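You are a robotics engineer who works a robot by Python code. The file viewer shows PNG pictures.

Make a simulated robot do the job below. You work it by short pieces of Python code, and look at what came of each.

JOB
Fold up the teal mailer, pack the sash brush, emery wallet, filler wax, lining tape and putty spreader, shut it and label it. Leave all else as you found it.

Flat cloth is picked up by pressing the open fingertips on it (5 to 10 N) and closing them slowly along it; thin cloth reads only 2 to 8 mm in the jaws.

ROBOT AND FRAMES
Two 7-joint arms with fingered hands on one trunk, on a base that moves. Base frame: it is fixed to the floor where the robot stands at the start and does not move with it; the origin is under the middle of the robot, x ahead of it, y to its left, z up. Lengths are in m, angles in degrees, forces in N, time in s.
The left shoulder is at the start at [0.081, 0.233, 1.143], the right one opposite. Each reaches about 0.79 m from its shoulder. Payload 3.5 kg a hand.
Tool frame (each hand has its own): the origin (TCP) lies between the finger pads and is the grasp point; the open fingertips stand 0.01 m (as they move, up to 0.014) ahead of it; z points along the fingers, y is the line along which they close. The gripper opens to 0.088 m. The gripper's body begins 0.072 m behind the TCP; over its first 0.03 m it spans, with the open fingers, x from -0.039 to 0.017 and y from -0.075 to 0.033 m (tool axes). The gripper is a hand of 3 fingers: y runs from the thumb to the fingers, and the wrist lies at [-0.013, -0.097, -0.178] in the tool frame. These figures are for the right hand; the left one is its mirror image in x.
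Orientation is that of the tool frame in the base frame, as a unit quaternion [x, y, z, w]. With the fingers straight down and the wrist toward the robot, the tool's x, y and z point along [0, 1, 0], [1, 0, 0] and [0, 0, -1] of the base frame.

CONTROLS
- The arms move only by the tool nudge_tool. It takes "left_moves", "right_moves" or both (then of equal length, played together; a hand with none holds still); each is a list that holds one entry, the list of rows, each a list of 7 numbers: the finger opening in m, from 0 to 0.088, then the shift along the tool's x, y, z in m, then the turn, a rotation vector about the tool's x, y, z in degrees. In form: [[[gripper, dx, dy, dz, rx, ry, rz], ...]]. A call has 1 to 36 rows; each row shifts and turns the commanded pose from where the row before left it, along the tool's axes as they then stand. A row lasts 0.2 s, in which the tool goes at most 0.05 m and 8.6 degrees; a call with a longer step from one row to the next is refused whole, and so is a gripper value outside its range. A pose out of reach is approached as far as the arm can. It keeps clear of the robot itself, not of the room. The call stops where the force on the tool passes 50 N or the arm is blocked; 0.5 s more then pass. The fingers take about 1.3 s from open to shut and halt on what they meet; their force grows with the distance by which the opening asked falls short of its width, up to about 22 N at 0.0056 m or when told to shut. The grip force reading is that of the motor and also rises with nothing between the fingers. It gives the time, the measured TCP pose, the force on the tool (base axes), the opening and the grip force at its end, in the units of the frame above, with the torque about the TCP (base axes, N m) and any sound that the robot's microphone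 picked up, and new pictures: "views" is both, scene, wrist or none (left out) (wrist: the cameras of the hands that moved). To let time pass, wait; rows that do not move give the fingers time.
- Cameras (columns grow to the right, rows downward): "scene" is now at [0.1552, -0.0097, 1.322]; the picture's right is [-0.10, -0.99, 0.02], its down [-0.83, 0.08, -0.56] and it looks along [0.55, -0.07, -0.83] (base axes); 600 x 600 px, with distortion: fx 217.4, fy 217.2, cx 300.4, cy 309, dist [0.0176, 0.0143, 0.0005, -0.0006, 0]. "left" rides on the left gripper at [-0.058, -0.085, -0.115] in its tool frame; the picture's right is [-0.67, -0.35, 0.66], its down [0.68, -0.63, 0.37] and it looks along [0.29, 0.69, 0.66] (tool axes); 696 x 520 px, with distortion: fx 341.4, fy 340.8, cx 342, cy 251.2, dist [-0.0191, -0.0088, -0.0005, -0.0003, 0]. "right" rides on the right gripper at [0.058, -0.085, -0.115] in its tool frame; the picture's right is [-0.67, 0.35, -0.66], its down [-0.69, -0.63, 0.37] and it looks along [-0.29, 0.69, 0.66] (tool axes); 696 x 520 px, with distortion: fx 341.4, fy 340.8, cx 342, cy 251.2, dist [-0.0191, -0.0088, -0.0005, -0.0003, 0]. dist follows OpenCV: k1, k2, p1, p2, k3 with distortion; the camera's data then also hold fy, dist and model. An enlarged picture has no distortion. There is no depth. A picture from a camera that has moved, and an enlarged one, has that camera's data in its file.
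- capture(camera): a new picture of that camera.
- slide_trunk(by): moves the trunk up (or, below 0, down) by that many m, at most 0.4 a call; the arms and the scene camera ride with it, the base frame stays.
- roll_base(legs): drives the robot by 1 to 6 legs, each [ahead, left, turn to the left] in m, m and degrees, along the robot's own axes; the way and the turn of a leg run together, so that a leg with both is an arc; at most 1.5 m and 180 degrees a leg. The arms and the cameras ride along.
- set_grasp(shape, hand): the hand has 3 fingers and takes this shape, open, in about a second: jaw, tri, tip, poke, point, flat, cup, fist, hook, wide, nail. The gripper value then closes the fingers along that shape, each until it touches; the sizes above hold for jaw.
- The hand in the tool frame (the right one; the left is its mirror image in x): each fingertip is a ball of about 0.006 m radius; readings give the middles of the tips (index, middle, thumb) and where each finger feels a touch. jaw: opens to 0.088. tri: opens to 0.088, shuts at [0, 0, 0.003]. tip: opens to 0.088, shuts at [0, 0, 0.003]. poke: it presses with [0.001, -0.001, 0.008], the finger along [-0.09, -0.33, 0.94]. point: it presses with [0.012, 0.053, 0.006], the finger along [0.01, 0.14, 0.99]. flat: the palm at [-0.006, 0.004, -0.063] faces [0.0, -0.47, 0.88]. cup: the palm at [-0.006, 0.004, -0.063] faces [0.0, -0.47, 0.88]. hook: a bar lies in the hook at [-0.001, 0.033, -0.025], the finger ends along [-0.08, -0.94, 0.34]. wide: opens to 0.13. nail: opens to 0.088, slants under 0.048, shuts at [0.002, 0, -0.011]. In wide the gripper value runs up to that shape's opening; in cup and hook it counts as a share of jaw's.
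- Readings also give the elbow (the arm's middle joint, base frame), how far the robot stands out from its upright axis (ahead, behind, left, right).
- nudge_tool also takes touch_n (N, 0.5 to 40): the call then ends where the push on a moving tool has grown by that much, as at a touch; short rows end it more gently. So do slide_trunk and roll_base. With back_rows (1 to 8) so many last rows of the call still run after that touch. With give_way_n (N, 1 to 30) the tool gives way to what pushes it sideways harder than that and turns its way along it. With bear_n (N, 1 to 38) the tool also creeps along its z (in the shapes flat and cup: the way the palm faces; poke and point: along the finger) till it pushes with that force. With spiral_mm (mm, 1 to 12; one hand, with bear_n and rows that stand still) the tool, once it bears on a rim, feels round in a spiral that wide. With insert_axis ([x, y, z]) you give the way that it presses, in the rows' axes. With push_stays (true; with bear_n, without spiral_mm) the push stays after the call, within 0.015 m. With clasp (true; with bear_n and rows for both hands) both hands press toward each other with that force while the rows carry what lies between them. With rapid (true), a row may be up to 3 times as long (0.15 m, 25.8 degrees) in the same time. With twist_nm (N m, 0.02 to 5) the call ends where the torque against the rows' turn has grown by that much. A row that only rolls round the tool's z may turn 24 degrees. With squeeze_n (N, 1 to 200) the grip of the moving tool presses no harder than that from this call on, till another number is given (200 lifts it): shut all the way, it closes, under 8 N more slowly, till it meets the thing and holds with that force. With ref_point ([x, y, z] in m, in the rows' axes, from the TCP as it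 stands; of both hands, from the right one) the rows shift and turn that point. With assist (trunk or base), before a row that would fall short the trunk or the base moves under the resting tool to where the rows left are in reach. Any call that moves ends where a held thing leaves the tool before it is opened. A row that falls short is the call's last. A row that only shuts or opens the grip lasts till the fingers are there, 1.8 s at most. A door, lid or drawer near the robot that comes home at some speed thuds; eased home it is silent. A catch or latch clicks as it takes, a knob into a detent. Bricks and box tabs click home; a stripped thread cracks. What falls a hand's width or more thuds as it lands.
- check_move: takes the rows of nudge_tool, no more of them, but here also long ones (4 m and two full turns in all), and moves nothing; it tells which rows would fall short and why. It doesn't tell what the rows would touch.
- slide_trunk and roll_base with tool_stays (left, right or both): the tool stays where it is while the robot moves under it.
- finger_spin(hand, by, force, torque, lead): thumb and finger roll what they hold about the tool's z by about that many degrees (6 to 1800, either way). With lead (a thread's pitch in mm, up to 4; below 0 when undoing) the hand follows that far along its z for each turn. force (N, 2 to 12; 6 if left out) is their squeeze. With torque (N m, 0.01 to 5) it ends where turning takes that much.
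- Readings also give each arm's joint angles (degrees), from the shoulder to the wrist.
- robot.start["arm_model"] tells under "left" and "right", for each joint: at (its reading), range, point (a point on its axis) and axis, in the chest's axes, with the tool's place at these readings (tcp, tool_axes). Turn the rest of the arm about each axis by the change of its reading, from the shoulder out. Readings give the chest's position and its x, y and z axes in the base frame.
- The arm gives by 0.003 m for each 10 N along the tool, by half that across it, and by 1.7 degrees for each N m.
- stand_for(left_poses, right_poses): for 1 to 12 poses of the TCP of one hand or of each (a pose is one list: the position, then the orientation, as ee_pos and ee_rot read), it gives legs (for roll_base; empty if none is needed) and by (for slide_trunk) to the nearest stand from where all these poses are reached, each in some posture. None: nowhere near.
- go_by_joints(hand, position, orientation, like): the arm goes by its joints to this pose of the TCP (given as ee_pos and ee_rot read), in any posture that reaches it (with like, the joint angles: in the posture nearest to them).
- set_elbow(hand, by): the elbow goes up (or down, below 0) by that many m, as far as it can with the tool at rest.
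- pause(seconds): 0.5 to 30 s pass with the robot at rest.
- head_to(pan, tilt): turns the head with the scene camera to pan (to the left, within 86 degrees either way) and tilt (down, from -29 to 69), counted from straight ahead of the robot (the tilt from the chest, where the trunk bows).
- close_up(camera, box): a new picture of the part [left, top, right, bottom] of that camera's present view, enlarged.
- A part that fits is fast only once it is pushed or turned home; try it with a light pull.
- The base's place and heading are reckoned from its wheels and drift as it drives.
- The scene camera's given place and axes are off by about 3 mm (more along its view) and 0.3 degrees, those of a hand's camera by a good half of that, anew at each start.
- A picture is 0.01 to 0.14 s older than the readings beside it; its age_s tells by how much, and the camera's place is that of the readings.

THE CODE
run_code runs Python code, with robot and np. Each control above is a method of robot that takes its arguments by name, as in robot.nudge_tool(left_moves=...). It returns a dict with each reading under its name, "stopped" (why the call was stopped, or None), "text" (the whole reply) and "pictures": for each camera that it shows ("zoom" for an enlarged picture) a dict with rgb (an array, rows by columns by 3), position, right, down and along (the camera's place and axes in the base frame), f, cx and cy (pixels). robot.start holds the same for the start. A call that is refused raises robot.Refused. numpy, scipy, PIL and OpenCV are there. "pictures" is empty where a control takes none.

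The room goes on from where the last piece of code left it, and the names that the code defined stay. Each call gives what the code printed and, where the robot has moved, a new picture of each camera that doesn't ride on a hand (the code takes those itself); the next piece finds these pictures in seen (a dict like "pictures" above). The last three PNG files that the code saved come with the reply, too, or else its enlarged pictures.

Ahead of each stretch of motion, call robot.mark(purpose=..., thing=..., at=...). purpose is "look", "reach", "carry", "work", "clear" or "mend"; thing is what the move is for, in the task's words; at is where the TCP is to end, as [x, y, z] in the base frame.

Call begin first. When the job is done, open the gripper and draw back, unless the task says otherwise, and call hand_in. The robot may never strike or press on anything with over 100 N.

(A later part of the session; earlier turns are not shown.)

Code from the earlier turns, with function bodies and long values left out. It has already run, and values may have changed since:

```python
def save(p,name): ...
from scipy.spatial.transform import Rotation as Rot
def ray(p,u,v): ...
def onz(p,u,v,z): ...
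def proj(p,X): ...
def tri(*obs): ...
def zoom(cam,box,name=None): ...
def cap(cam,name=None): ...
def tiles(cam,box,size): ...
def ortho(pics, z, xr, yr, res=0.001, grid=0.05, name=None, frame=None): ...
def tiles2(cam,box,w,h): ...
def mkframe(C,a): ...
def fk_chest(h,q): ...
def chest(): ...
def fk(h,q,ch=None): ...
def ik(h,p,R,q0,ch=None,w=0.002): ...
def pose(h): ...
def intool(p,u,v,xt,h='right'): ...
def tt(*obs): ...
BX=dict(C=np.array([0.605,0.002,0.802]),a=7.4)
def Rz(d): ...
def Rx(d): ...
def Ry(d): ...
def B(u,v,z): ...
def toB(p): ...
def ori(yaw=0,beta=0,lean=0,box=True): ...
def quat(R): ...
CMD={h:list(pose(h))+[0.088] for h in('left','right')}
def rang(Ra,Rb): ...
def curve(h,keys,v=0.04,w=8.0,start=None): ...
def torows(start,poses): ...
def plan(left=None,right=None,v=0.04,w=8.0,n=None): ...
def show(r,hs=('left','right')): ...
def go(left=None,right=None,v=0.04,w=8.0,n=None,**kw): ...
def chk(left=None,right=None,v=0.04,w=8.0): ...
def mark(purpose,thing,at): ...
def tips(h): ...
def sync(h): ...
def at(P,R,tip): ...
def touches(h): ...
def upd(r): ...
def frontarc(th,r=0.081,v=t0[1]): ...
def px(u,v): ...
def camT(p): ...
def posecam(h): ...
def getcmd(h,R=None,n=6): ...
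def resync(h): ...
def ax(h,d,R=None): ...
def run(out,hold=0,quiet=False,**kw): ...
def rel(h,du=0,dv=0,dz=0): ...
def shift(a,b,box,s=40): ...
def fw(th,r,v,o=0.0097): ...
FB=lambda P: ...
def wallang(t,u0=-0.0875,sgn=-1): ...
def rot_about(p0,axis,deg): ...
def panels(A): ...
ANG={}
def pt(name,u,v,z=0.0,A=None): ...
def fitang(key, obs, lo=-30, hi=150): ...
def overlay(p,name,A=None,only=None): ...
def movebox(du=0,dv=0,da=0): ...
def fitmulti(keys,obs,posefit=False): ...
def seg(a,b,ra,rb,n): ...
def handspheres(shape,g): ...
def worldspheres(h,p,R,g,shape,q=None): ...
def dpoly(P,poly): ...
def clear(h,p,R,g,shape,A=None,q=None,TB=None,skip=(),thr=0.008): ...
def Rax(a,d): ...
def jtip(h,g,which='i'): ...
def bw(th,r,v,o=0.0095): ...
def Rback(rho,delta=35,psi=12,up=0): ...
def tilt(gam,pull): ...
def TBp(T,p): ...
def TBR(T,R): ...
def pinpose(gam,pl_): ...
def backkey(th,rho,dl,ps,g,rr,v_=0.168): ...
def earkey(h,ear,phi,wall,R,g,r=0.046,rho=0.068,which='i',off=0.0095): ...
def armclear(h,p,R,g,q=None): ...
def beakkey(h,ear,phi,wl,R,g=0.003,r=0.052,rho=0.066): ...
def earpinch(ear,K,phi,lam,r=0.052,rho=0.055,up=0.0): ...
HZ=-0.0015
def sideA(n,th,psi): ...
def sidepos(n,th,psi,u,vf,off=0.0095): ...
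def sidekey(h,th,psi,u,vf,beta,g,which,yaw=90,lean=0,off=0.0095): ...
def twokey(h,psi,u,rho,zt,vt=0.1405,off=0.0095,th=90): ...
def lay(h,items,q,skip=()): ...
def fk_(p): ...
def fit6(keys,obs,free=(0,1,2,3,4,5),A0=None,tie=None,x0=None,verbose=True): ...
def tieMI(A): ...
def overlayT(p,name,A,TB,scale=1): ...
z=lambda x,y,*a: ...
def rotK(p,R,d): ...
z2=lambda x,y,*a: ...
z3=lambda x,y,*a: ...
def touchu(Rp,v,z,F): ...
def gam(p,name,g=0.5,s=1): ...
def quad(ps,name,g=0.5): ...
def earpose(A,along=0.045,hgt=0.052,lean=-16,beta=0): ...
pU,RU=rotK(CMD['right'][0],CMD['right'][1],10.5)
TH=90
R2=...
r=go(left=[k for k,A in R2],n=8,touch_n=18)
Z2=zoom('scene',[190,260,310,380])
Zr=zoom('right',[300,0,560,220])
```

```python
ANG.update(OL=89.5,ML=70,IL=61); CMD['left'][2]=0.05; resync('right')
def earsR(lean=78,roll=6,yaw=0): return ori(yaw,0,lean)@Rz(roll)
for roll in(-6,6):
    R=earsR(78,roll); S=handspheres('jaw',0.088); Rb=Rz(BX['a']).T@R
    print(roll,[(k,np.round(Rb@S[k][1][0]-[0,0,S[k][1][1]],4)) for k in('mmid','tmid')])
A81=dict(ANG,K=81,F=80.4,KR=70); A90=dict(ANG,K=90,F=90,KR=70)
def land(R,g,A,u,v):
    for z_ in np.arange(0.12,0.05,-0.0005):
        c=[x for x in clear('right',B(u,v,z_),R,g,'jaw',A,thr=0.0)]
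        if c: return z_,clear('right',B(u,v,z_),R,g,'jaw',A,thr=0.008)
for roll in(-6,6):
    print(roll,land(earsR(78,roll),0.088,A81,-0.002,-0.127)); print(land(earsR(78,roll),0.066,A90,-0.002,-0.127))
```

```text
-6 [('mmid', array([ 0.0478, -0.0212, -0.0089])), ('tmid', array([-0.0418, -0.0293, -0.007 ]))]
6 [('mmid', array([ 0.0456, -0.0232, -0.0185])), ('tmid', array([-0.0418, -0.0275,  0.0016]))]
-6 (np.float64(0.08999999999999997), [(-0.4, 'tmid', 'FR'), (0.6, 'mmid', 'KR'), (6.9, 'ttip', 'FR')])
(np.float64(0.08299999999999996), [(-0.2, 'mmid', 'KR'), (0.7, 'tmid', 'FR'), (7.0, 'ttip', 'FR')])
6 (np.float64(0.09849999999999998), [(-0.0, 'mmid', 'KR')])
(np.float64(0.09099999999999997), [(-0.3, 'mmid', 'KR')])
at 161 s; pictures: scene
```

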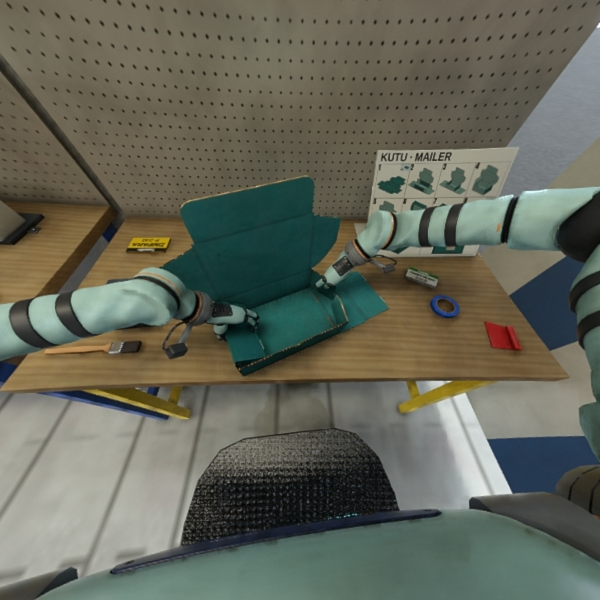

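```python
RE2=earsR(76,-6)
p0,R0=pose('right'); R0=CMD['right'][1]; up=-R0[:,2]
def slerp(Ra,Rb,t): return Ra@Rot.from_rotvec(Rot.from_matrix(Ra.T@Rb).as_rotvec()*t).as_matrix()
print(rang(R0,RE2))
KE=[(p0+up*0.004,R0,0.026),(p0+up*0.035+[0,0,0.012],slerp(R0,RE2,0.06),0.03),(B(0.008,-0.145,0.128),slerp(R0,RE2,0.35),0.05),(B(-0.002,-0.13,0.122),slerp(R0,RE2,0.75),0.08),(B(-0.002,-0.124,0.099),RE2,0.088)]
o=plan(right=KE,v=0.035)['right']
for k in o: print(np.round(toB(k[0]),3),round(k[2],3),clear('right',*k,'jaw',A81,thr=0.01),armclear('right',*k)[0])
chk(right=KE+[(B(-0.002,-0.124,0.082),RE2,0.066)])
print(land(RE2,0.088,A81,-0.002,-0.124)); print(land(RE2,0.066,A90,-0.002,-0.124))
```

```text
132.89656673020525
[ 0.043 -0.152  0.047] 0.016 [(3.1, 'itip', 'KR'), (3.7, 'mtip', 'KR'), (8.9, 'ttip', 'KR'), (9.8, 'imid', 'KR')] 0.177
[ 0.04  -0.152  0.06 ] 0.027 [] 0.175
[ 0.028 -0.154  0.093] 0.03 [] 0.182
[ 0.022 -0.152  0.105] 0.034 [] 0.183
[ 0.018 -0.15   0.115] 0.038 [] 0.183
[ 0.014 -0.148  0.122] 0.042 [] 0.181
[ 0.01  -0.146  0.127] 0.046 [] 0.18
[ 0.008 -0.145  0.128] 0.051 [] 0.179
[ 0.005 -0.143  0.128] 0.055 [] 0.177
[ 0.003 -0.141  0.127] 0.059 [] 0.175
[ 0.001 -0.138  0.127] 0.064 [] 0.174
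[ 0.    -0.136  0.126] 0.068 [] 0.173
[-0.001 -0.133  0.124] 0.072 [] 0.173
[-0.002 -0.131  0.123] 0.077 [] 0.174
[-0.002 -0.13   0.121] 0.081 [] 0.175
[-0.002 -0.128  0.118] 0.082 [] 0.177
[-0.002 -0.127  0.113] 0.084 [] 0.178
[-0.002 -0.125  0.106] 0.086 [] 0.179
[-0.002 -0.124  0.099] 0.088 [(9.2, 'tmid', 'FR')] 0.18
20 rows: every row is in reach
right fingertips at the last pose, as now bent (base frame): [[0.629, -0.109, 0.889], [0.635, -0.111, 0.876], [0.623, -0.114, 0.884]]
(np.float64(0.08949999999999997), [(-0.3, 'tmid', 'FR'), (1.3, 'mmid', 'KR')])
(np.float64(0.08199999999999996), [(-0.4, 'mmid', 'KR'), (0.2, 'tmid', 'FR')])
at 161 s; pictures: scene
```

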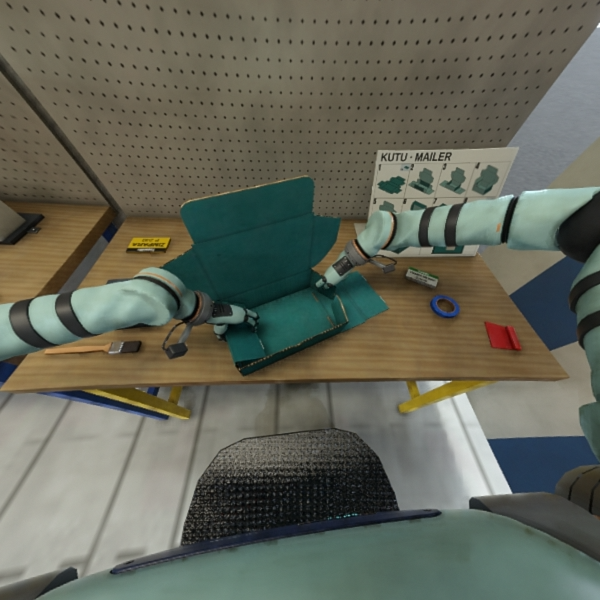

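```python
mark('mend','teal mailer: hold both end walls upright by their right ears',B(-0.002,-0.124,0.082))
o=[(p0+[0,0,-0.001],R0,0.014)]+plan(right=KE,v=0.035)['right']
r=run({'right':o})
print(r['left_wrist_force'],touches('left'),toB(pose('left')[0]),r['left_finger_gap'])
Z2=zoom('scene',[190,240,400,390]); overlayT(Z2,'s.png',A81,np.eye(4),2); pr=cap('right'); overlayT(pr,'r.png',A81,np.eye(4)); pl=cap('left'); overlayT(pl,'l.png',A81,np.eye(4))
```

```text
right err mm [ 0.1  0.5 -1.7] cmd-target [-0.6  0.1 -0.2] deg 0.21
t 166.0 stopped: None
  right pos [0.6295, -0.1126, 0.9003] box [-0.0019 -0.1235  0.0973] F [-0.1  1.4  0. ] gap 0.0818 gf 0.2 q [75.4, 67.7, -99.1, 96.6, 29.0, 44.0, 97.6] elb [0.4248, -0.456, 1.1079]
  > left_touch: [[-0.0051, 0.0332, 0.0064], [0.0091, 0.0361, 0.0089], [0.0001, -0.0261, 0.0038]]
  > right joints allow a turn about the tool's z of: [60.0, -100.0]
[0.2, -1.6, 3.3] [array([-0.0083,  0.0756,  0.0416]), array([0.006 , 0.0728, 0.039 ]), array([-0.0029,  0.1348,  0.0467])] [-0.0031  0.1085  0.0494] 0.0555
at 166 s; pictures: scene, s.png, r.png, l.png
```

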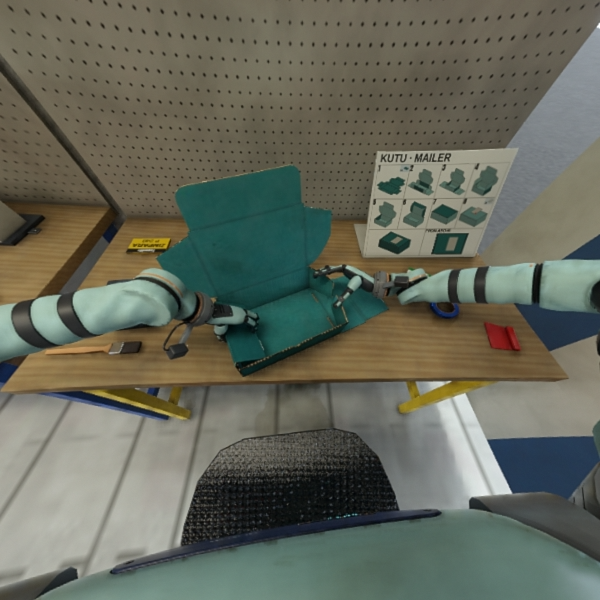

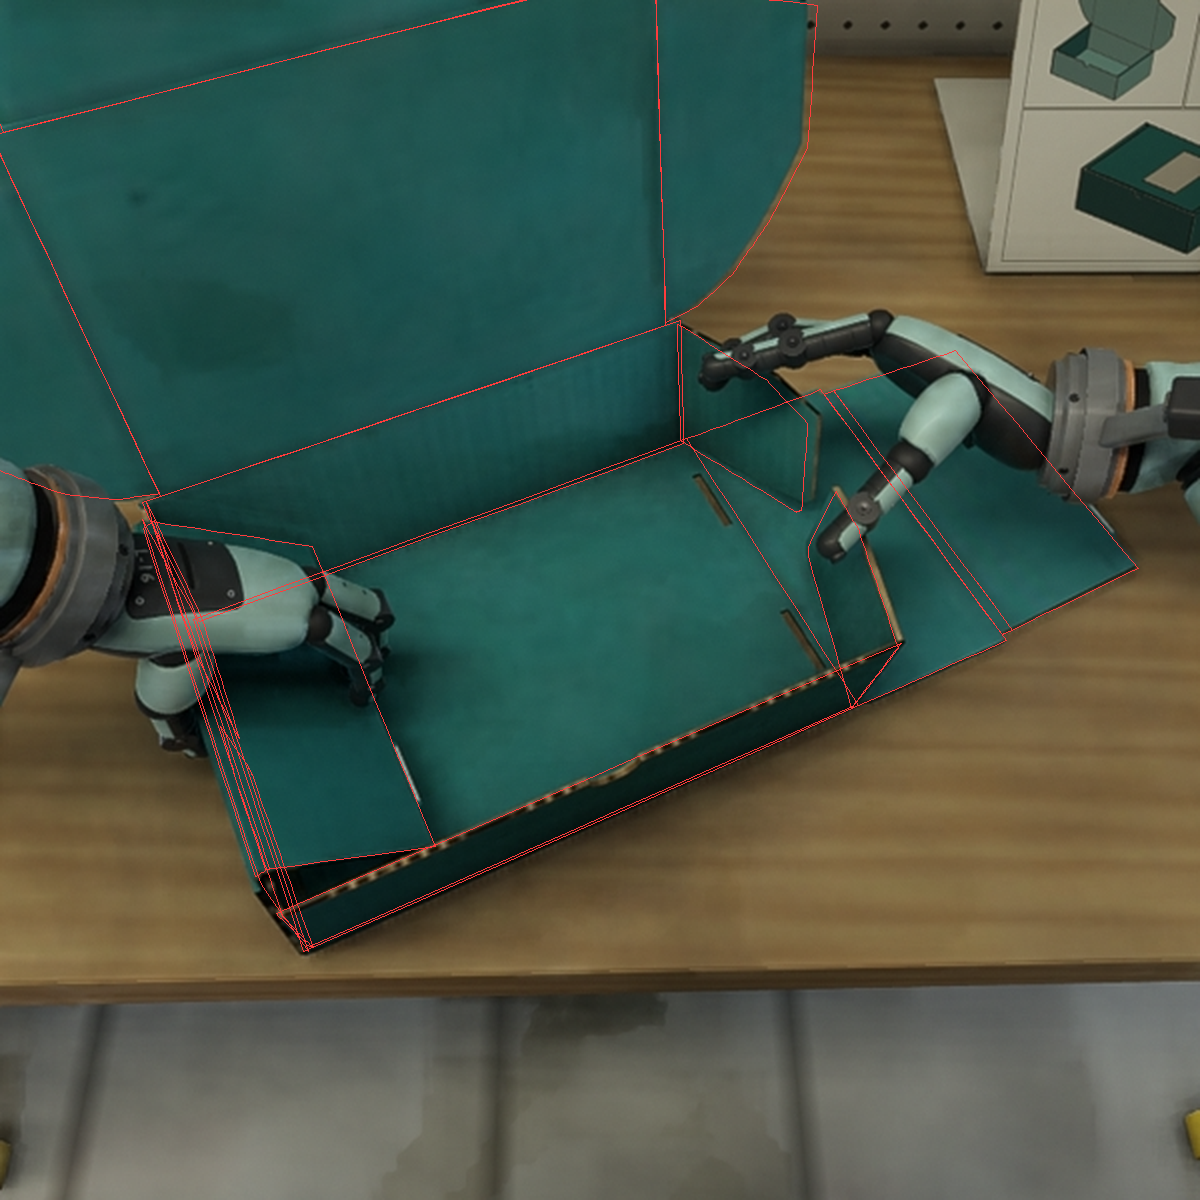

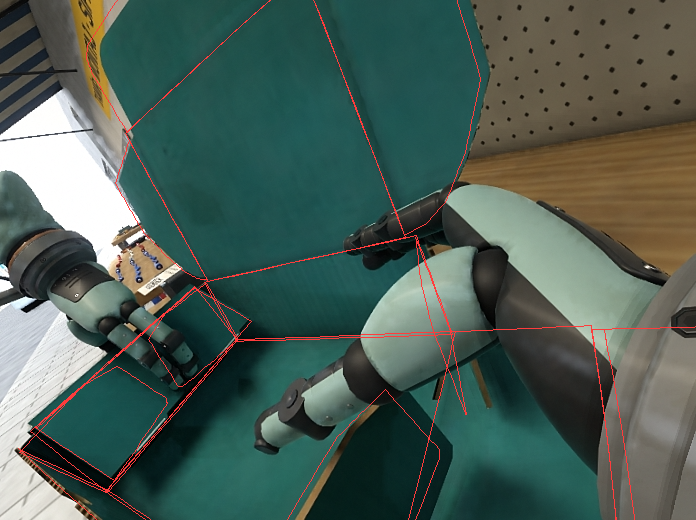

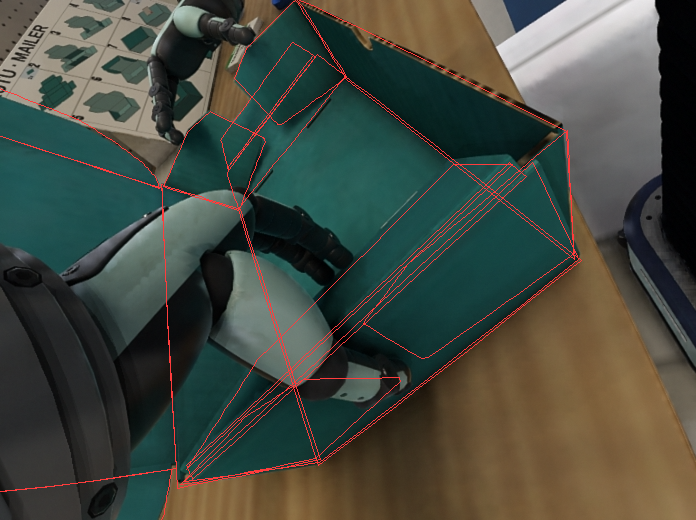

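```python
o=[(B(-0.002,-0.124,zz),RE2,g) for zz,g in[(0.094,0.088),(0.0905,0.087),(0.0885,0.082),(0.0865,0.076),(0.0845,0.070),(0.083,0.065),(0.082,0.062)]]
r=run({'right':o},hold=1,touch_n=14)
print(r['left_wrist_force'],touches('right'),r['right_fingertips'],r['left_finger_gap'])
A90=dict(ANG,K=90,F=90,KR=66)
Z2=zoom('scene',[190,240,400,390]); overlayT(Z2,'s.png',A90,np.eye(4),2); pr=cap('right'); overlayT(pr,'r.png',A90,np.eye(4)); pl=cap('left'); overlayT(pl,'l.png',A90,np.eye(4))
```

```text
right err mm [-1.3 -0.6  0. ] cmd-target [ 0.  -0.8  0.1] deg 0.28
t 168.6 stopped: stopped in row 8 (right hand): the held thing left the tool; the commanded pose is now the measured one
  right pos [0.6286, -0.1141, 0.885] box [-0.0033 -0.1246  0.082 ] F [0.3 0.4 1.9] gap 0.0662 gf 0.1 q [73.6, 66.0, -98.9, 94.1, 28.2, 45.3, 96.2] elb [0.4283, -0.4537, 1.0934]
  > left_touch: [[-0.0041, 0.0324, 0.0071], [0.0092, 0.0338, 0.0068], [-0.001, -0.0264, 0.0036]]
  > right_touch: [-, [-0.0152, 0.0503, -0.0266], -]
  > right joints allow a turn about the tool's z of: [60.0, -90.0]
  > stopped in row 8 (right hand): the held thing left the tool; the commanded pose is now the measured one
[-0.5, 0.0, 1.6] [None, array([ 0.0483, -0.1529,  0.0791]), None] [[0.0053, 0.0362, 0.0043], [-0.0091, 0.0401, 0.0038], [0.0007, -0.0399, 0.0028]] 0.0563
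at 169 s; pictures: scene, s.png, r.png, l.png
```

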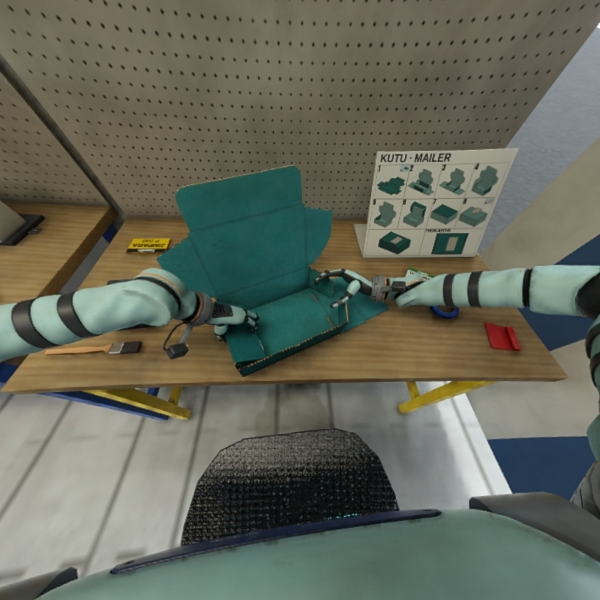

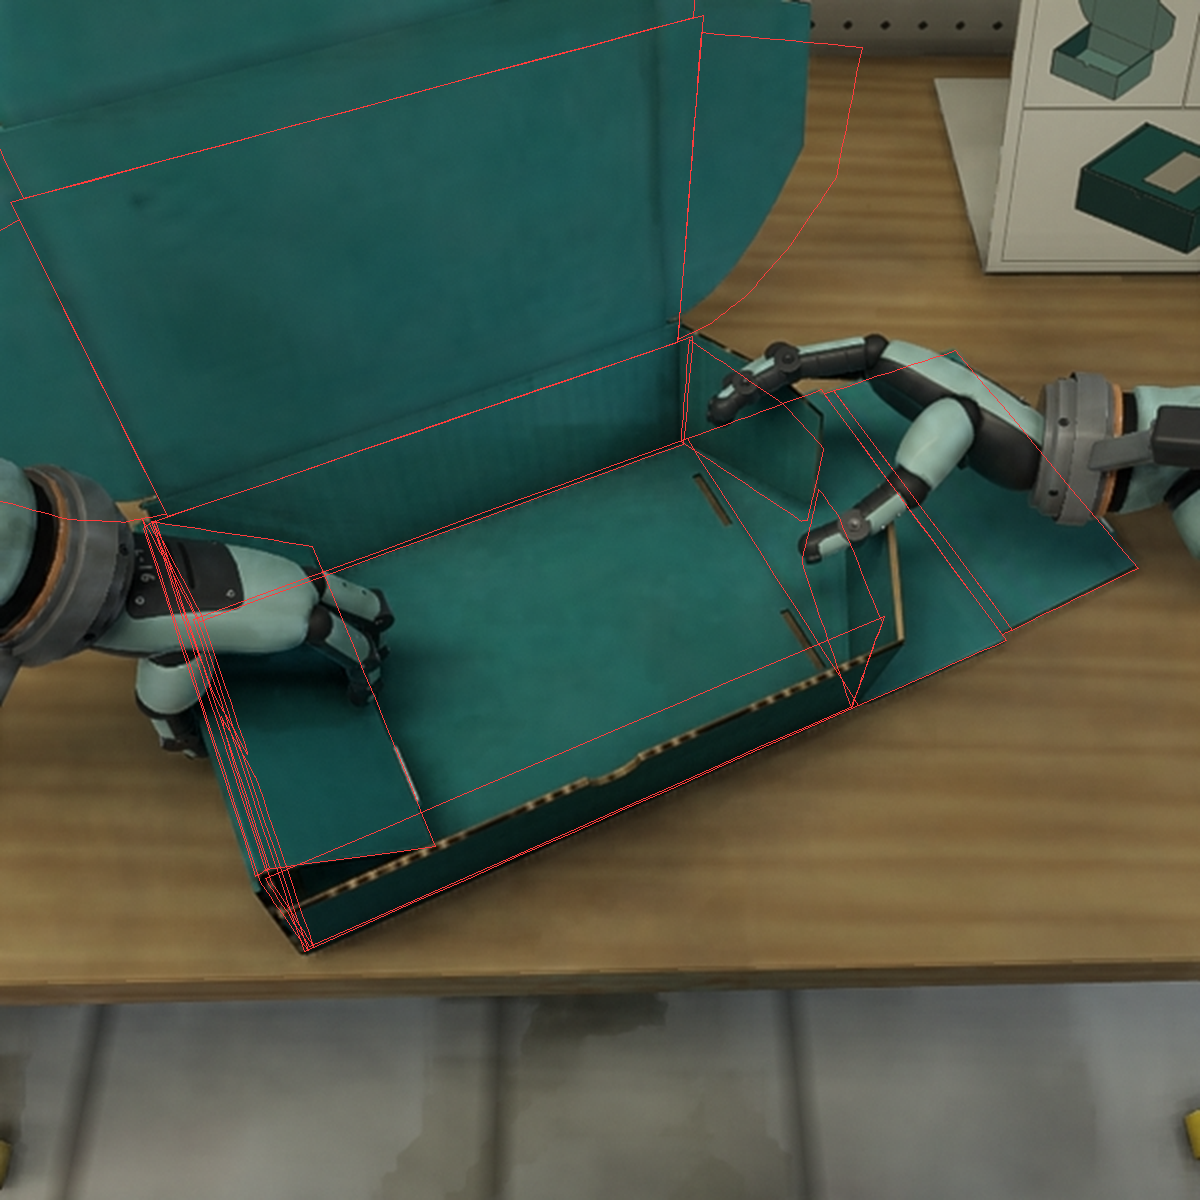

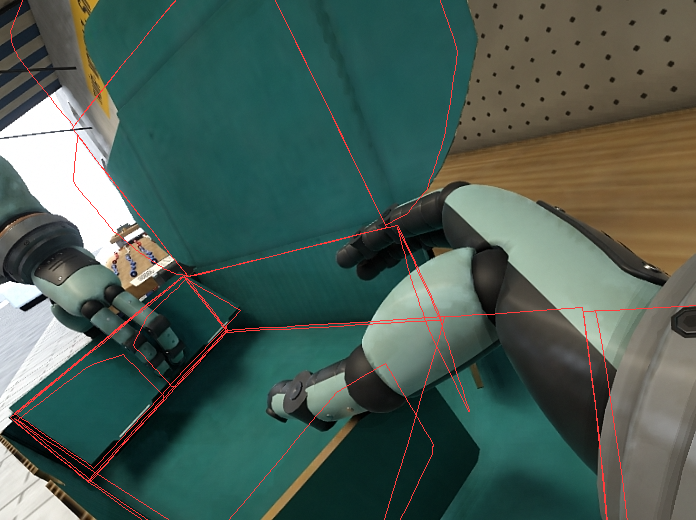

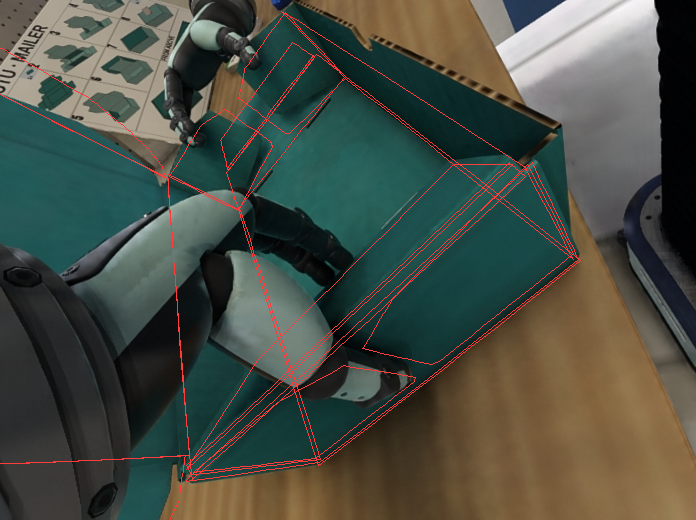

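```python
CMD['right'][1]=pose('right')[1]; resync('right'); CMD['left'][1]=pose('left')[1]; resync('left')
print(toB(tips('left')),toB(CMD['left'][0]),CMD['left'][2])
def twob(h,psi,u,rho,beta,vt=0.1405,th=90):
    n='L' if h=='left' else 'R'; s=1 if n=='L' else -1
    F=sidepos(n,th,psi,u,0.221+rho,0.0095)
    return twokey(h,psi,u,rho,F[2]-(vt-s*F[1])*np.tan(np.radians(beta)),vt,th=th)
R2=[twob('left',136,-0.002,0.066,4),twob('left',143,-0.002,0.064,9)]
for k,A in R2: print(np.round(toB(k[0]),4),round(k[2],3),clear('left',*k,'jaw',A,thr=0.006))
mark('work','teal mailer: roll the left inner wall',R2[-1][0][0])
r=go(left=[(k[0],k[1],k[2]-0.003) for k,A in R2],n=4,hold=2)
def loadat(r,h):
    F=np.array(r[h+'_wrist_force'])@Rz(BX['a']); T=np.array(r[h+'_wrist_torque'])@Rz(BX['a'])
    print('F',F.round(1),'T',T.round(2),'line through',(toB(r[h+'_ee_pos'])+np.cross(F,T)/max(F@F,1e-6)).round(3))
loadat(r,'left'); print(touches('left'),toB(tips('left')))
ANG.update({k:v for k,v in R2[-1][1].items() if k in('OL','ML','IL')}); ANG.update(K=81,F=80.4)
Z2=zoom('scene',[190,260,310,380]); overlayT(Z2,'s.png',ANG,np.eye(4),2); Zr=zoom('right',[0,230,290,520]); gam(Zr,'r.png',0.5); pl=cap('left','l.png')
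```

```text
[[-0.007   0.0724  0.043 ]
 [ 0.0059  0.0719  0.0456]
 [-0.0045  0.1396  0.0474]] [-0.0038  0.1092  0.0483] 0.05
[-0.004   0.1078  0.042 ] 0.052 [(-1.2, 'ttip', 'OL'), (-0.1, 'itip', 'IL'), (0.1, 'mtip', 'IL'), (0.2, 'tmid', 'OL'), (0.9, 'tprox', 'ML'), (1.1, 'tprox', 'OL'), (1.3, 'tmid', 'ML'), (4.0, 'ttip', 'FL'), (5.2, 'tprox', 'IL'), (5.5, 'ttip', 'KL')]
[-0.004   0.1115  0.035 ] 0.046 [(-0.9, 'ttip', 'OL'), (-0.2, 'itip', 'IL'), (0.2, 'mtip', 'IL'), (3.2, 'ttip', 'FL'), (3.4, 'tmid', 'OL'), (4.5, 'tprox', 'OL'), (4.8, 'tprox', 'ML'), (5.7, 'ttip', 'KL')]
  left err mm [-0.9 -0.5  4.2] cmd-target [0.1 0.1 0.1] deg 0.21
t 170.4 stopped: None
  left pos [0.5476, 0.1072, 0.8422] box [-0.0049  0.1111  0.0392] F [0.  2.1 7.6] gap 0.0491 gf 14.7 q [50.0, 66.7, -56.5, 125.1, 83.9, -45.5, 6.2] elb [0.378, 0.4805, 1.0406]
  > left_mean force: [-0.06, 0.65, 8.77]
  > left_touch: [[-0.0047, 0.0315, 0.0055], [0.0091, 0.0304, 0.0054], [-0.0005, -0.0228, 0.0034]]
  > right_mean force: [0.35, 0.01, 1.65]
  > right_touch: [-, [-0.0153, 0.0481, -0.0274], -]
  > left joints allow a turn about the tool's z of: [250.0, -100.0]
F [0.  2.1 7.6] T [ 0.03 -0.    0.  ] line through [-0.005  0.115  0.038]
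[array([-0.0097,  0.0791,  0.0387]), array([0.0041, 0.0802, 0.0387]), array([-0.0053,  0.133 ,  0.0322])] [[-0.0099  0.0774  0.0412]
 [ 0.0042  0.077   0.0413]
 [-0.0049  0.1374  0.0328]]
at 170 s; pictures: scene, s.png, r.png, l.png
```

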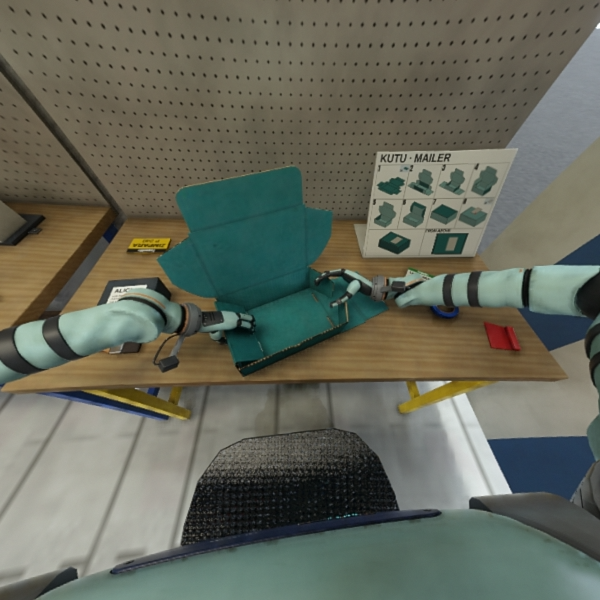

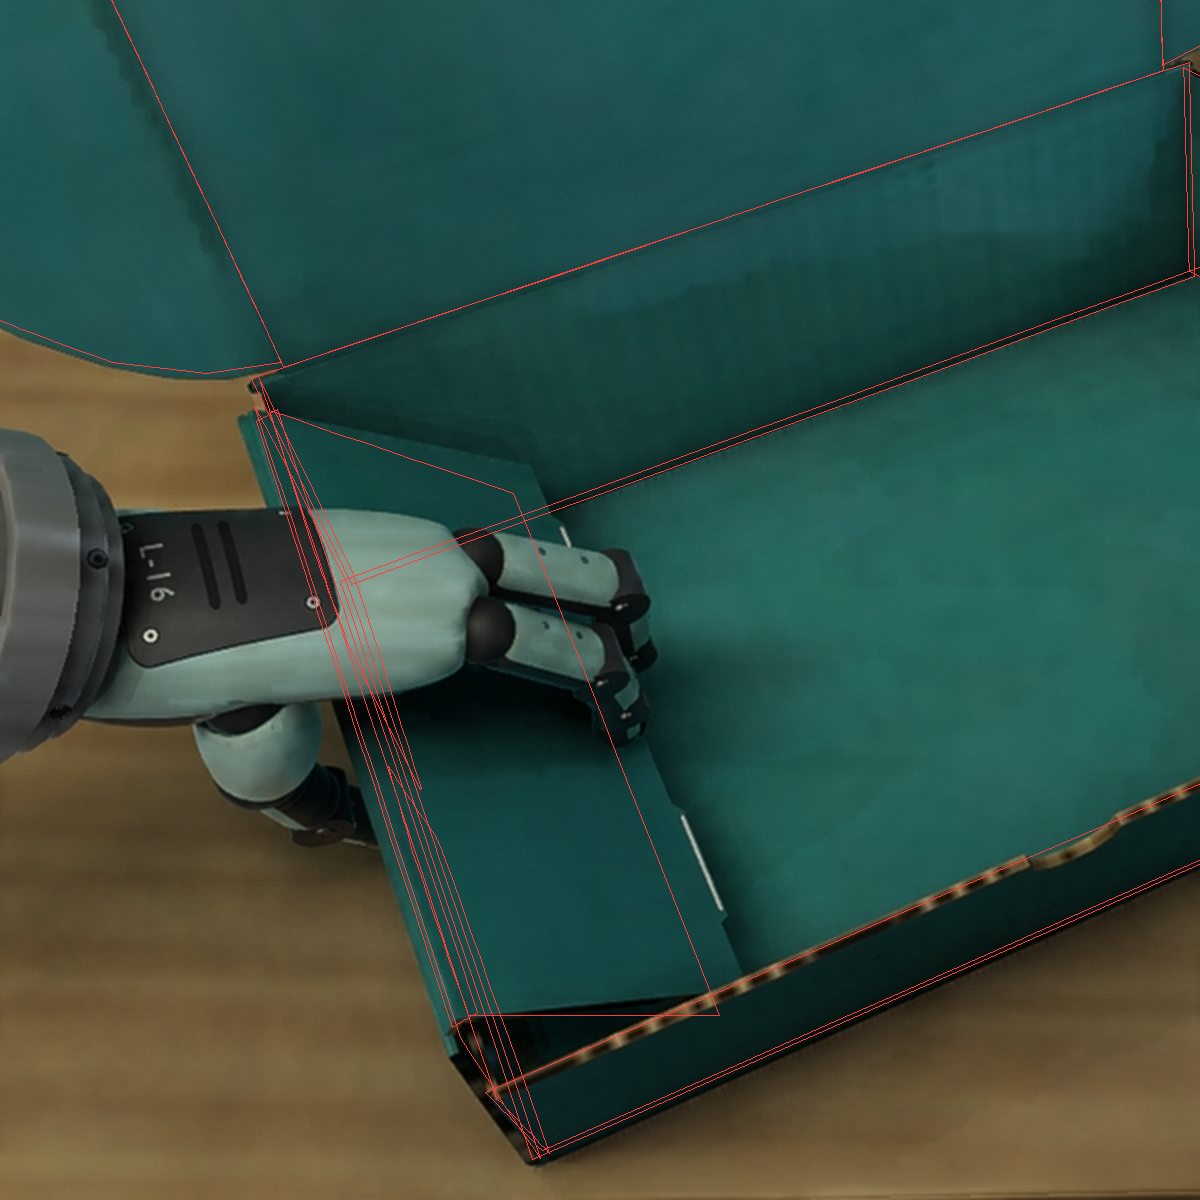

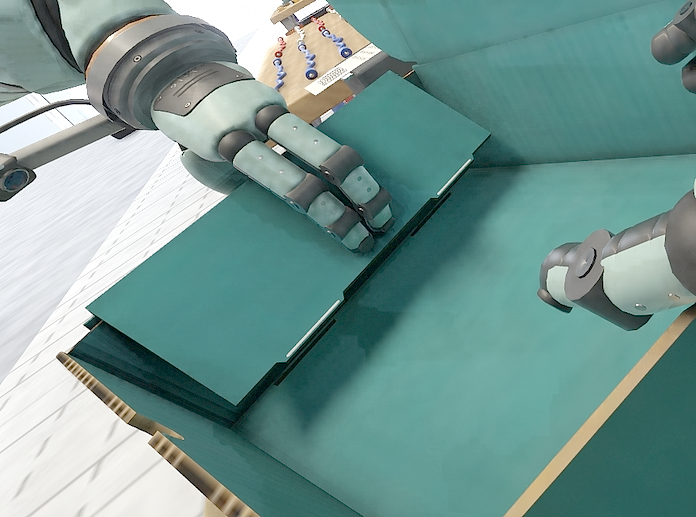

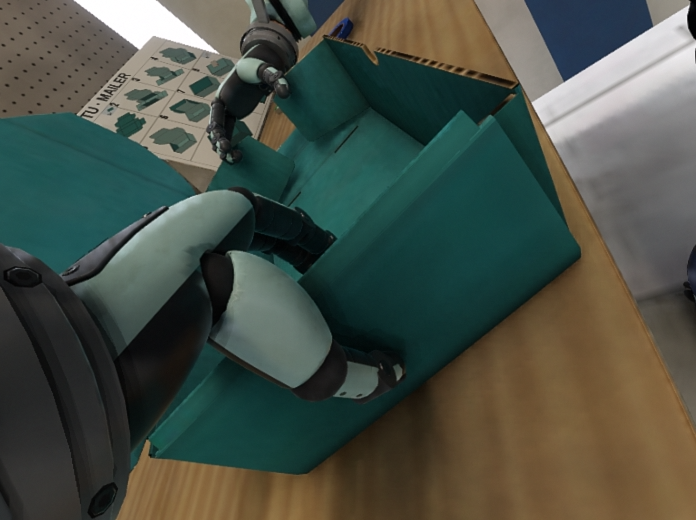

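```python
ANG.update(ML=60,IL=72,KR=64,FR=70)
RW=ori(-15,-3,0)
KW=[(B(-0.008,-0.128,0.108),slerp(CMD['right'][1],RW,0.15),0.075),(B(-0.025,-0.136,0.125),slerp(CMD['right'][1],RW,0.6),0.085),(B(-0.036,-0.138,0.108),RW,0.088)]
o=plan(right=KW,v=0.035)['right']
for k in o: print(np.round(toB(k[0]),3),round(k[2],3),clear('right',*k,'jaw',thr=0.01),armclear('right',*k)[0])
chk(right=KW+[(B(-0.03,-0.138,0.06),ori(-15,-12,0),0.088)])
```

```text
[-0.006 -0.127  0.102] 0.071 [] 0.192
[-0.01  -0.129  0.111] 0.076 [] 0.196
[-0.014 -0.131  0.117] 0.078 [] 0.199
[-0.018 -0.133  0.121] 0.081 [] 0.202
[-0.022 -0.135  0.124] 0.083 [] 0.205
[-0.025 -0.136  0.125] 0.085 [] 0.207
[-0.028 -0.137  0.124] 0.086 [] 0.209
[-0.031 -0.137  0.121] 0.086 [] 0.21
[-0.034 -0.138  0.115] 0.087 [] 0.21
[-0.036 -0.138  0.108] 0.088 [] 0.188
11 rows: every row is in reach
right fingertips at the last pose, as now bent (base frame): [[0.641, -0.127, 0.852], [0.644, -0.141, 0.853], [0.57, -0.138, 0.869]]
at 170 s; pictures: scene
```

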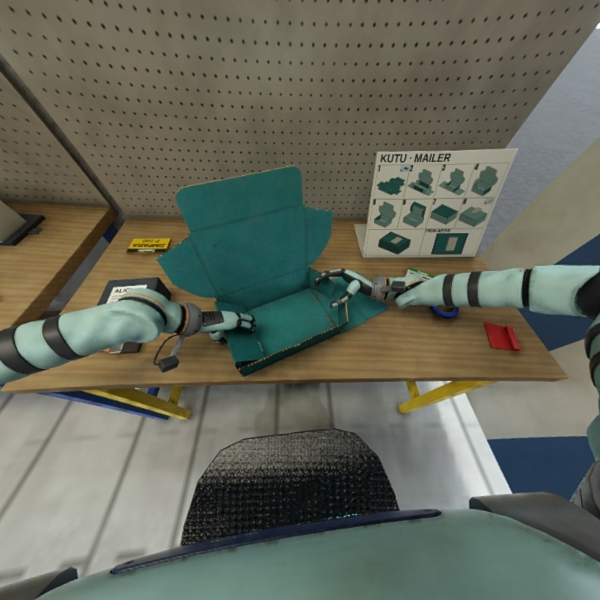

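```python
mark('mend','teal mailer: hold both end walls upright',B(-0.03,-0.138,0.068))
oR=plan(right=KW,v=0.035)['right']; n=len(oR)
oL=[(p,R,0.052) for p,R,g in plan(left=[(B(-0.004,0.1105,0.0405),None,0.052)],n=n)['left']]
r=run({'left':oL,'right':oR})
r=upd(robot.set_grasp(shape='wide',hand='right')); show(r); CMD['right'][2]=0.13
print(r['right_fingertips'],toB(tips('right')),touches('left'))
Z2=zoom('scene',[190,240,400,390]); overlayT(Z2,'s.png',ANG,np.eye(4),2); pr=cap('right'); overlayT(pr,'r.png',ANG,np.eye(4)); pl=cap('left'); overlayT(pl,'l.png',ANG,np.eye(4))
```

```text
left err mm [ 1.9 -0.6 -0.7] cmd-target [ 0.3 -0.1 -0.1] deg 0.28
  right err mm [-0.2  0.1  1.5] cmd-target [-0.   0.6 -0.2] deg 0.29
t 173.9 stopped: None
  left pos [0.5506, 0.107, 0.8428] box [-0.0021  0.1099  0.0398] F [0.3 0.8 0.8] gap 0.0508 gf 1.1 q [50.3, 66.6, -56.4, 125.2, 83.9, -45.6, 6.5] elb [0.3788, 0.4786, 1.0375]
  right pos [0.6021, -0.1377, 0.9125] box [-0.0362 -0.1379  0.1095] F [-0.6 -0.7 -0.1] gap 0.0821 gf 0.0 q [128.4, 56.6, -128.6, 128.8, 66.6, -55.0, 125.0] elb [0.4532, -0.3585, 1.296]
  > left_touch: [[-0.005, 0.0306, 0.0053], [0.0085, 0.03, 0.0072], [-0.0001, -0.0234, 0.0043]]
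  > left joints allow a turn about the tool's z of: [250.0, -90.0]
  > right joints allow a turn about the tool's z of: [100.0, -40.0]
t 174.8 stopped: None
  left pos [0.5503, 0.1068, 0.843] box [-0.0025  0.1098  0.04  ] F [-0.  -0.3  0.5] gap 0.0517 gf 0.8 q [50.3, 66.6, -56.4, 125.3, 83.9, -45.7, 6.6] elb [0.3788, 0.4786, 1.0375]
  right pos [0.6023, -0.1376, 0.9122] box [-0.0359 -0.1378  0.1092] F [ 1.1 -0.7  0.4] gap 0.1285 gf 0.0 q [128.3, 56.6, -128.6, 128.8, 66.5, -54.9, 124.9] elb [0.4568, -0.356, 1.2918]
  > left_touch: [[-0.0051, 0.0303, 0.0059], [0.0089, 0.0294, 0.0067], [-0.0001, -0.023, 0.0042]]
[[0.0048, 0.0692, -0.0105], [-0.0101, 0.0707, -0.0101], [-0.0002, -0.0711, -0.012]] [[ 0.0327 -0.1511  0.1156]
 [ 0.0303 -0.1659  0.1151]
 [-0.1039 -0.1201  0.1254]] [array([-0.0076,  0.0789,  0.039 ]), array([0.0064, 0.0797, 0.0381]), array([-0.0025,  0.1318,  0.0322])]
at 175 s; pictures: scene, s.png, r.png, l.png
```

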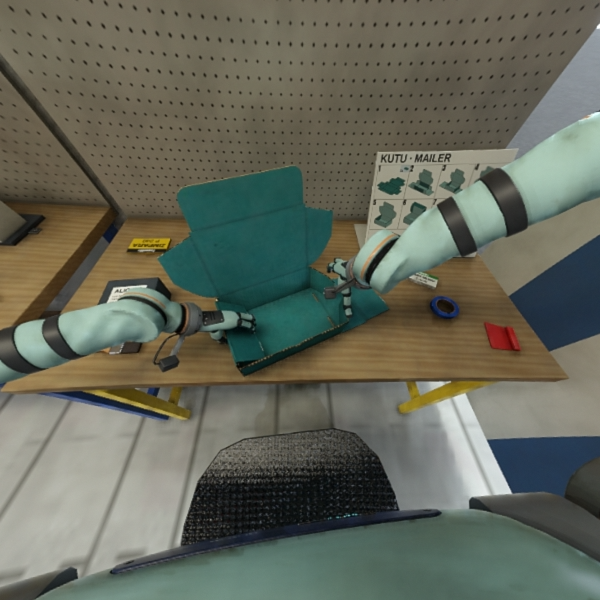

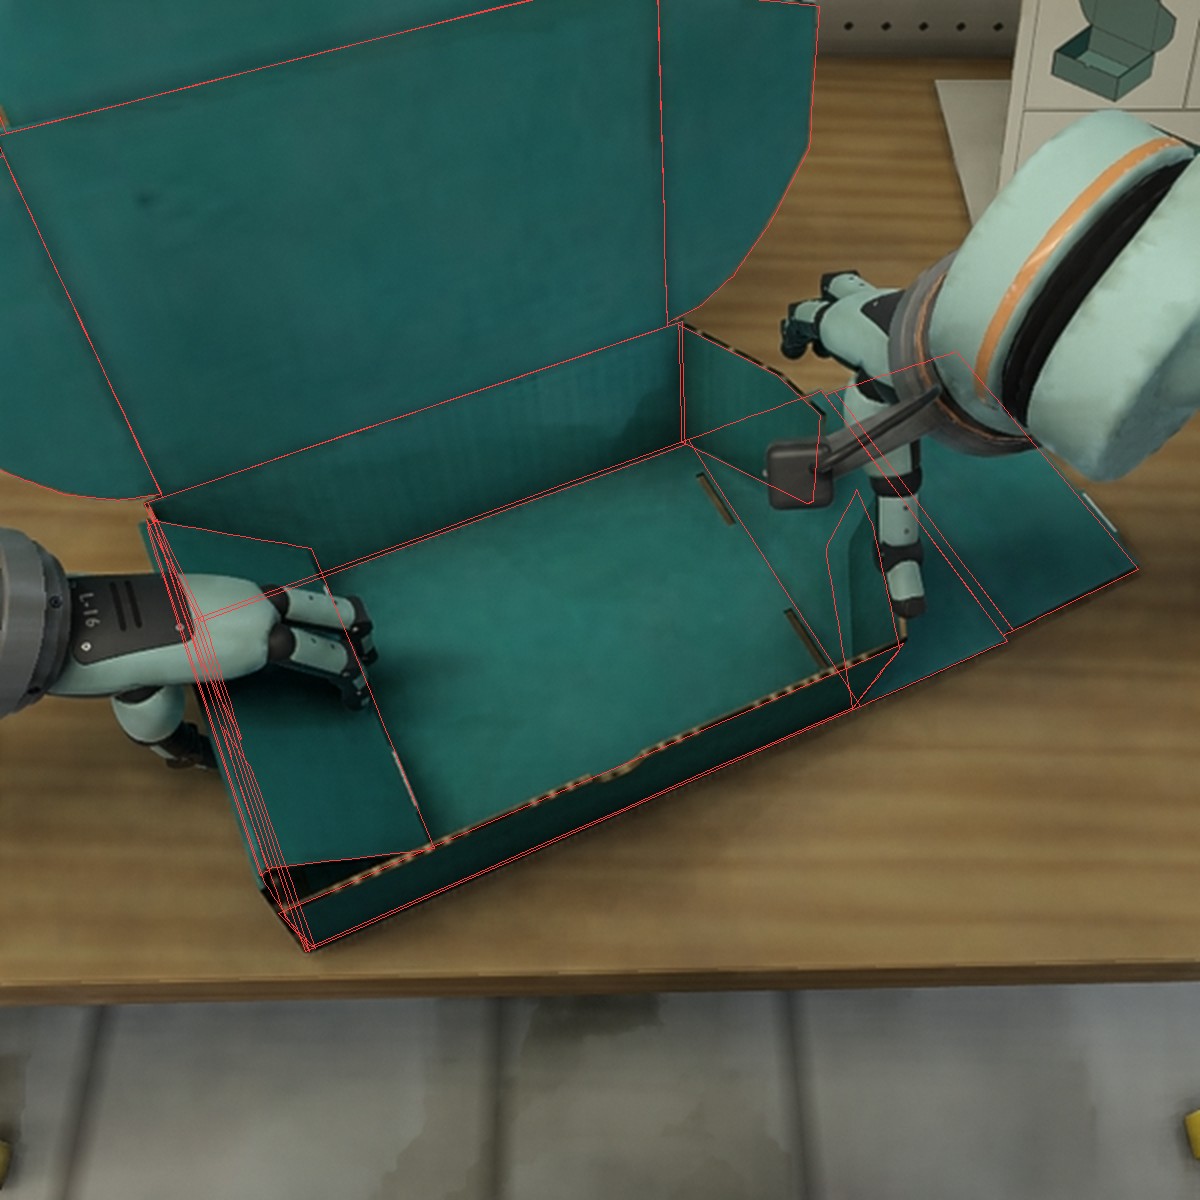

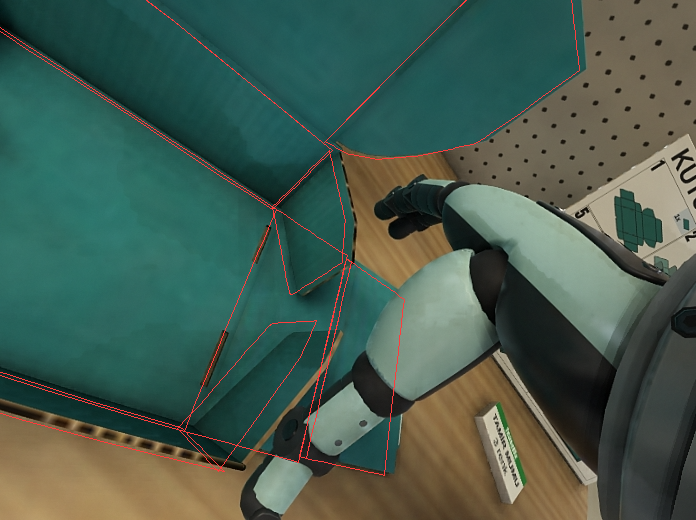

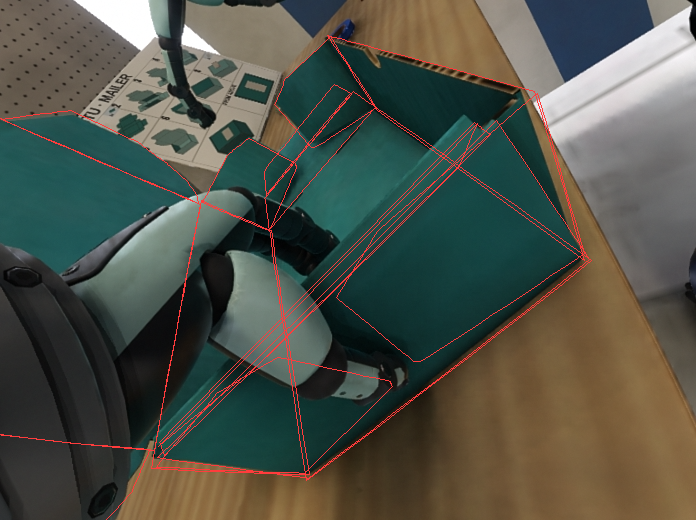

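```python
Za=zoom('scene',[300,255,360,315]); Zb=zoom('left',[170,90,330,250]); Zc=zoom('right',[260,130,440,310]); Zd=zoom('scene',[300,300,360,360])
quad([Za,Zb,Zc,Zd],'s.png',0.7); print(Zb['rgb'].shape,Zc['rgb'].shape)
```

```text
(517, 696, 3) (517, 696, 3)
at 175 s; pictures: s.png
```

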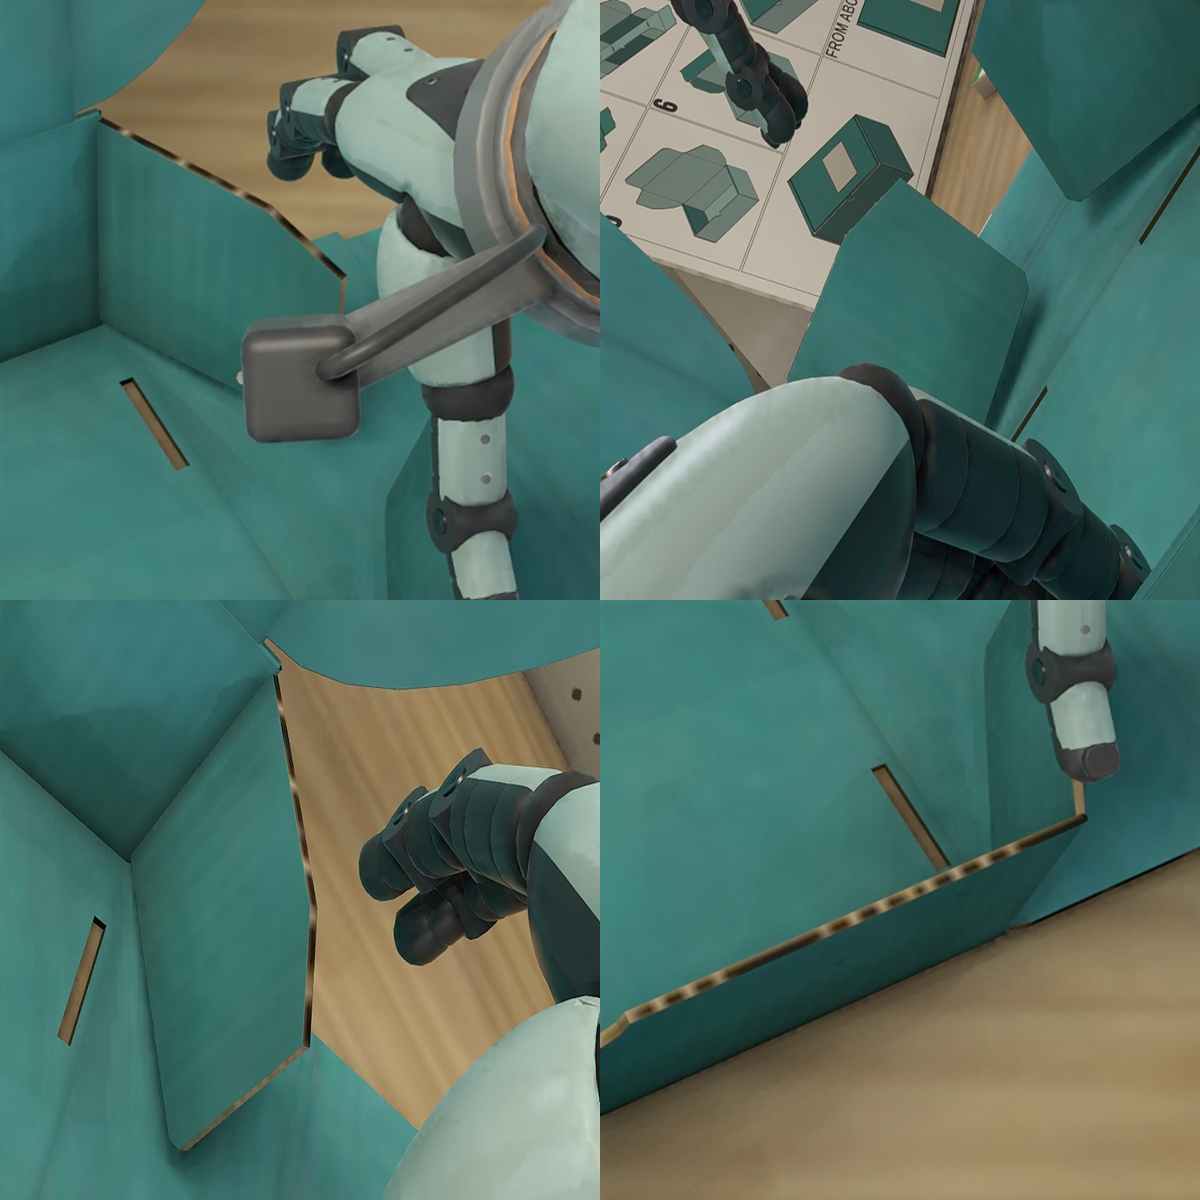

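```python
def q2(p,x,y):
    h,w=p['rgb'].shape[:2]; return (p,((x%600)+0.5)*w/600-0.5,((y%600)+0.5)*h/600-0.5)
def T3(*o):
    A=np.zeros((3,3)); b=np.zeros(3); L=[]
    for p,x,y in o:
        d=ray(p,x,y); d=np.array(d[1] if isinstance(d,tuple) else d,float).ravel(); d/=np.linalg.norm(d); M=np.eye(3)-np.outer(d,d); A+=M; b+=M@np.array(p['position']); L.append((M,np.array(p['position'])))
    P=np.linalg.solve(A,b); return np.round(toB(P),4),np.round([np.linalg.norm(M@(P-c))*1000 for M,c in L],1)
print('corner',T3(q2(Za,271,210),q2(Zb,847,233),q2(Zc,313,908)),T3(q2(Za,271,210),q2(Zb,847,233)))
print('tip',T3(q2(Za,344,278),q2(Zb,898,178),q2(Zc,307,1046)),T3(q2(Za,344,278),q2(Zb,898,178)))
print('model',pt('KR',.162,-.187,HZ),pt('KR',.15,-.212,HZ))
print('itip',T3(q2(Za,287,163),q2(Zb,778,128),q2(Zc,385,868)),toB(tips('right'))[0])
print('F corner',T3(q2(Zd,1085,818),(pl,331,37),(pr,244,467)),pt('F',-.168,-.13,HZ))
```

```text
corner (array([ 0.0466, -0.1579,  0.0811]), array([2.2, 1.9, 3.7])) (array([ 0.0451, -0.1559,  0.0802]), array([0.4, 0.4]))
tip (array([ 0.0238, -0.1689,  0.0727]), array([2.7, 0.9, 3.4])) (array([ 0.0225, -0.1662,  0.0723]), array([0.2, 0.2]))
model [ 0.0486 -0.155   0.0801] [ 0.0245 -0.1659  0.0718]
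itip (array([ 0.0347, -0.1516,  0.115 ]), array([3.4, 1. , 4.2])) [ 0.0327 -0.1511  0.1156]
F corner (array([-0.0982, -0.1361,  0.075 ]), array([2.5, 3.2, 3.2])) [-0.1009 -0.13    0.0779]
at 175 s; pictures: none, as the robot has not moved
```

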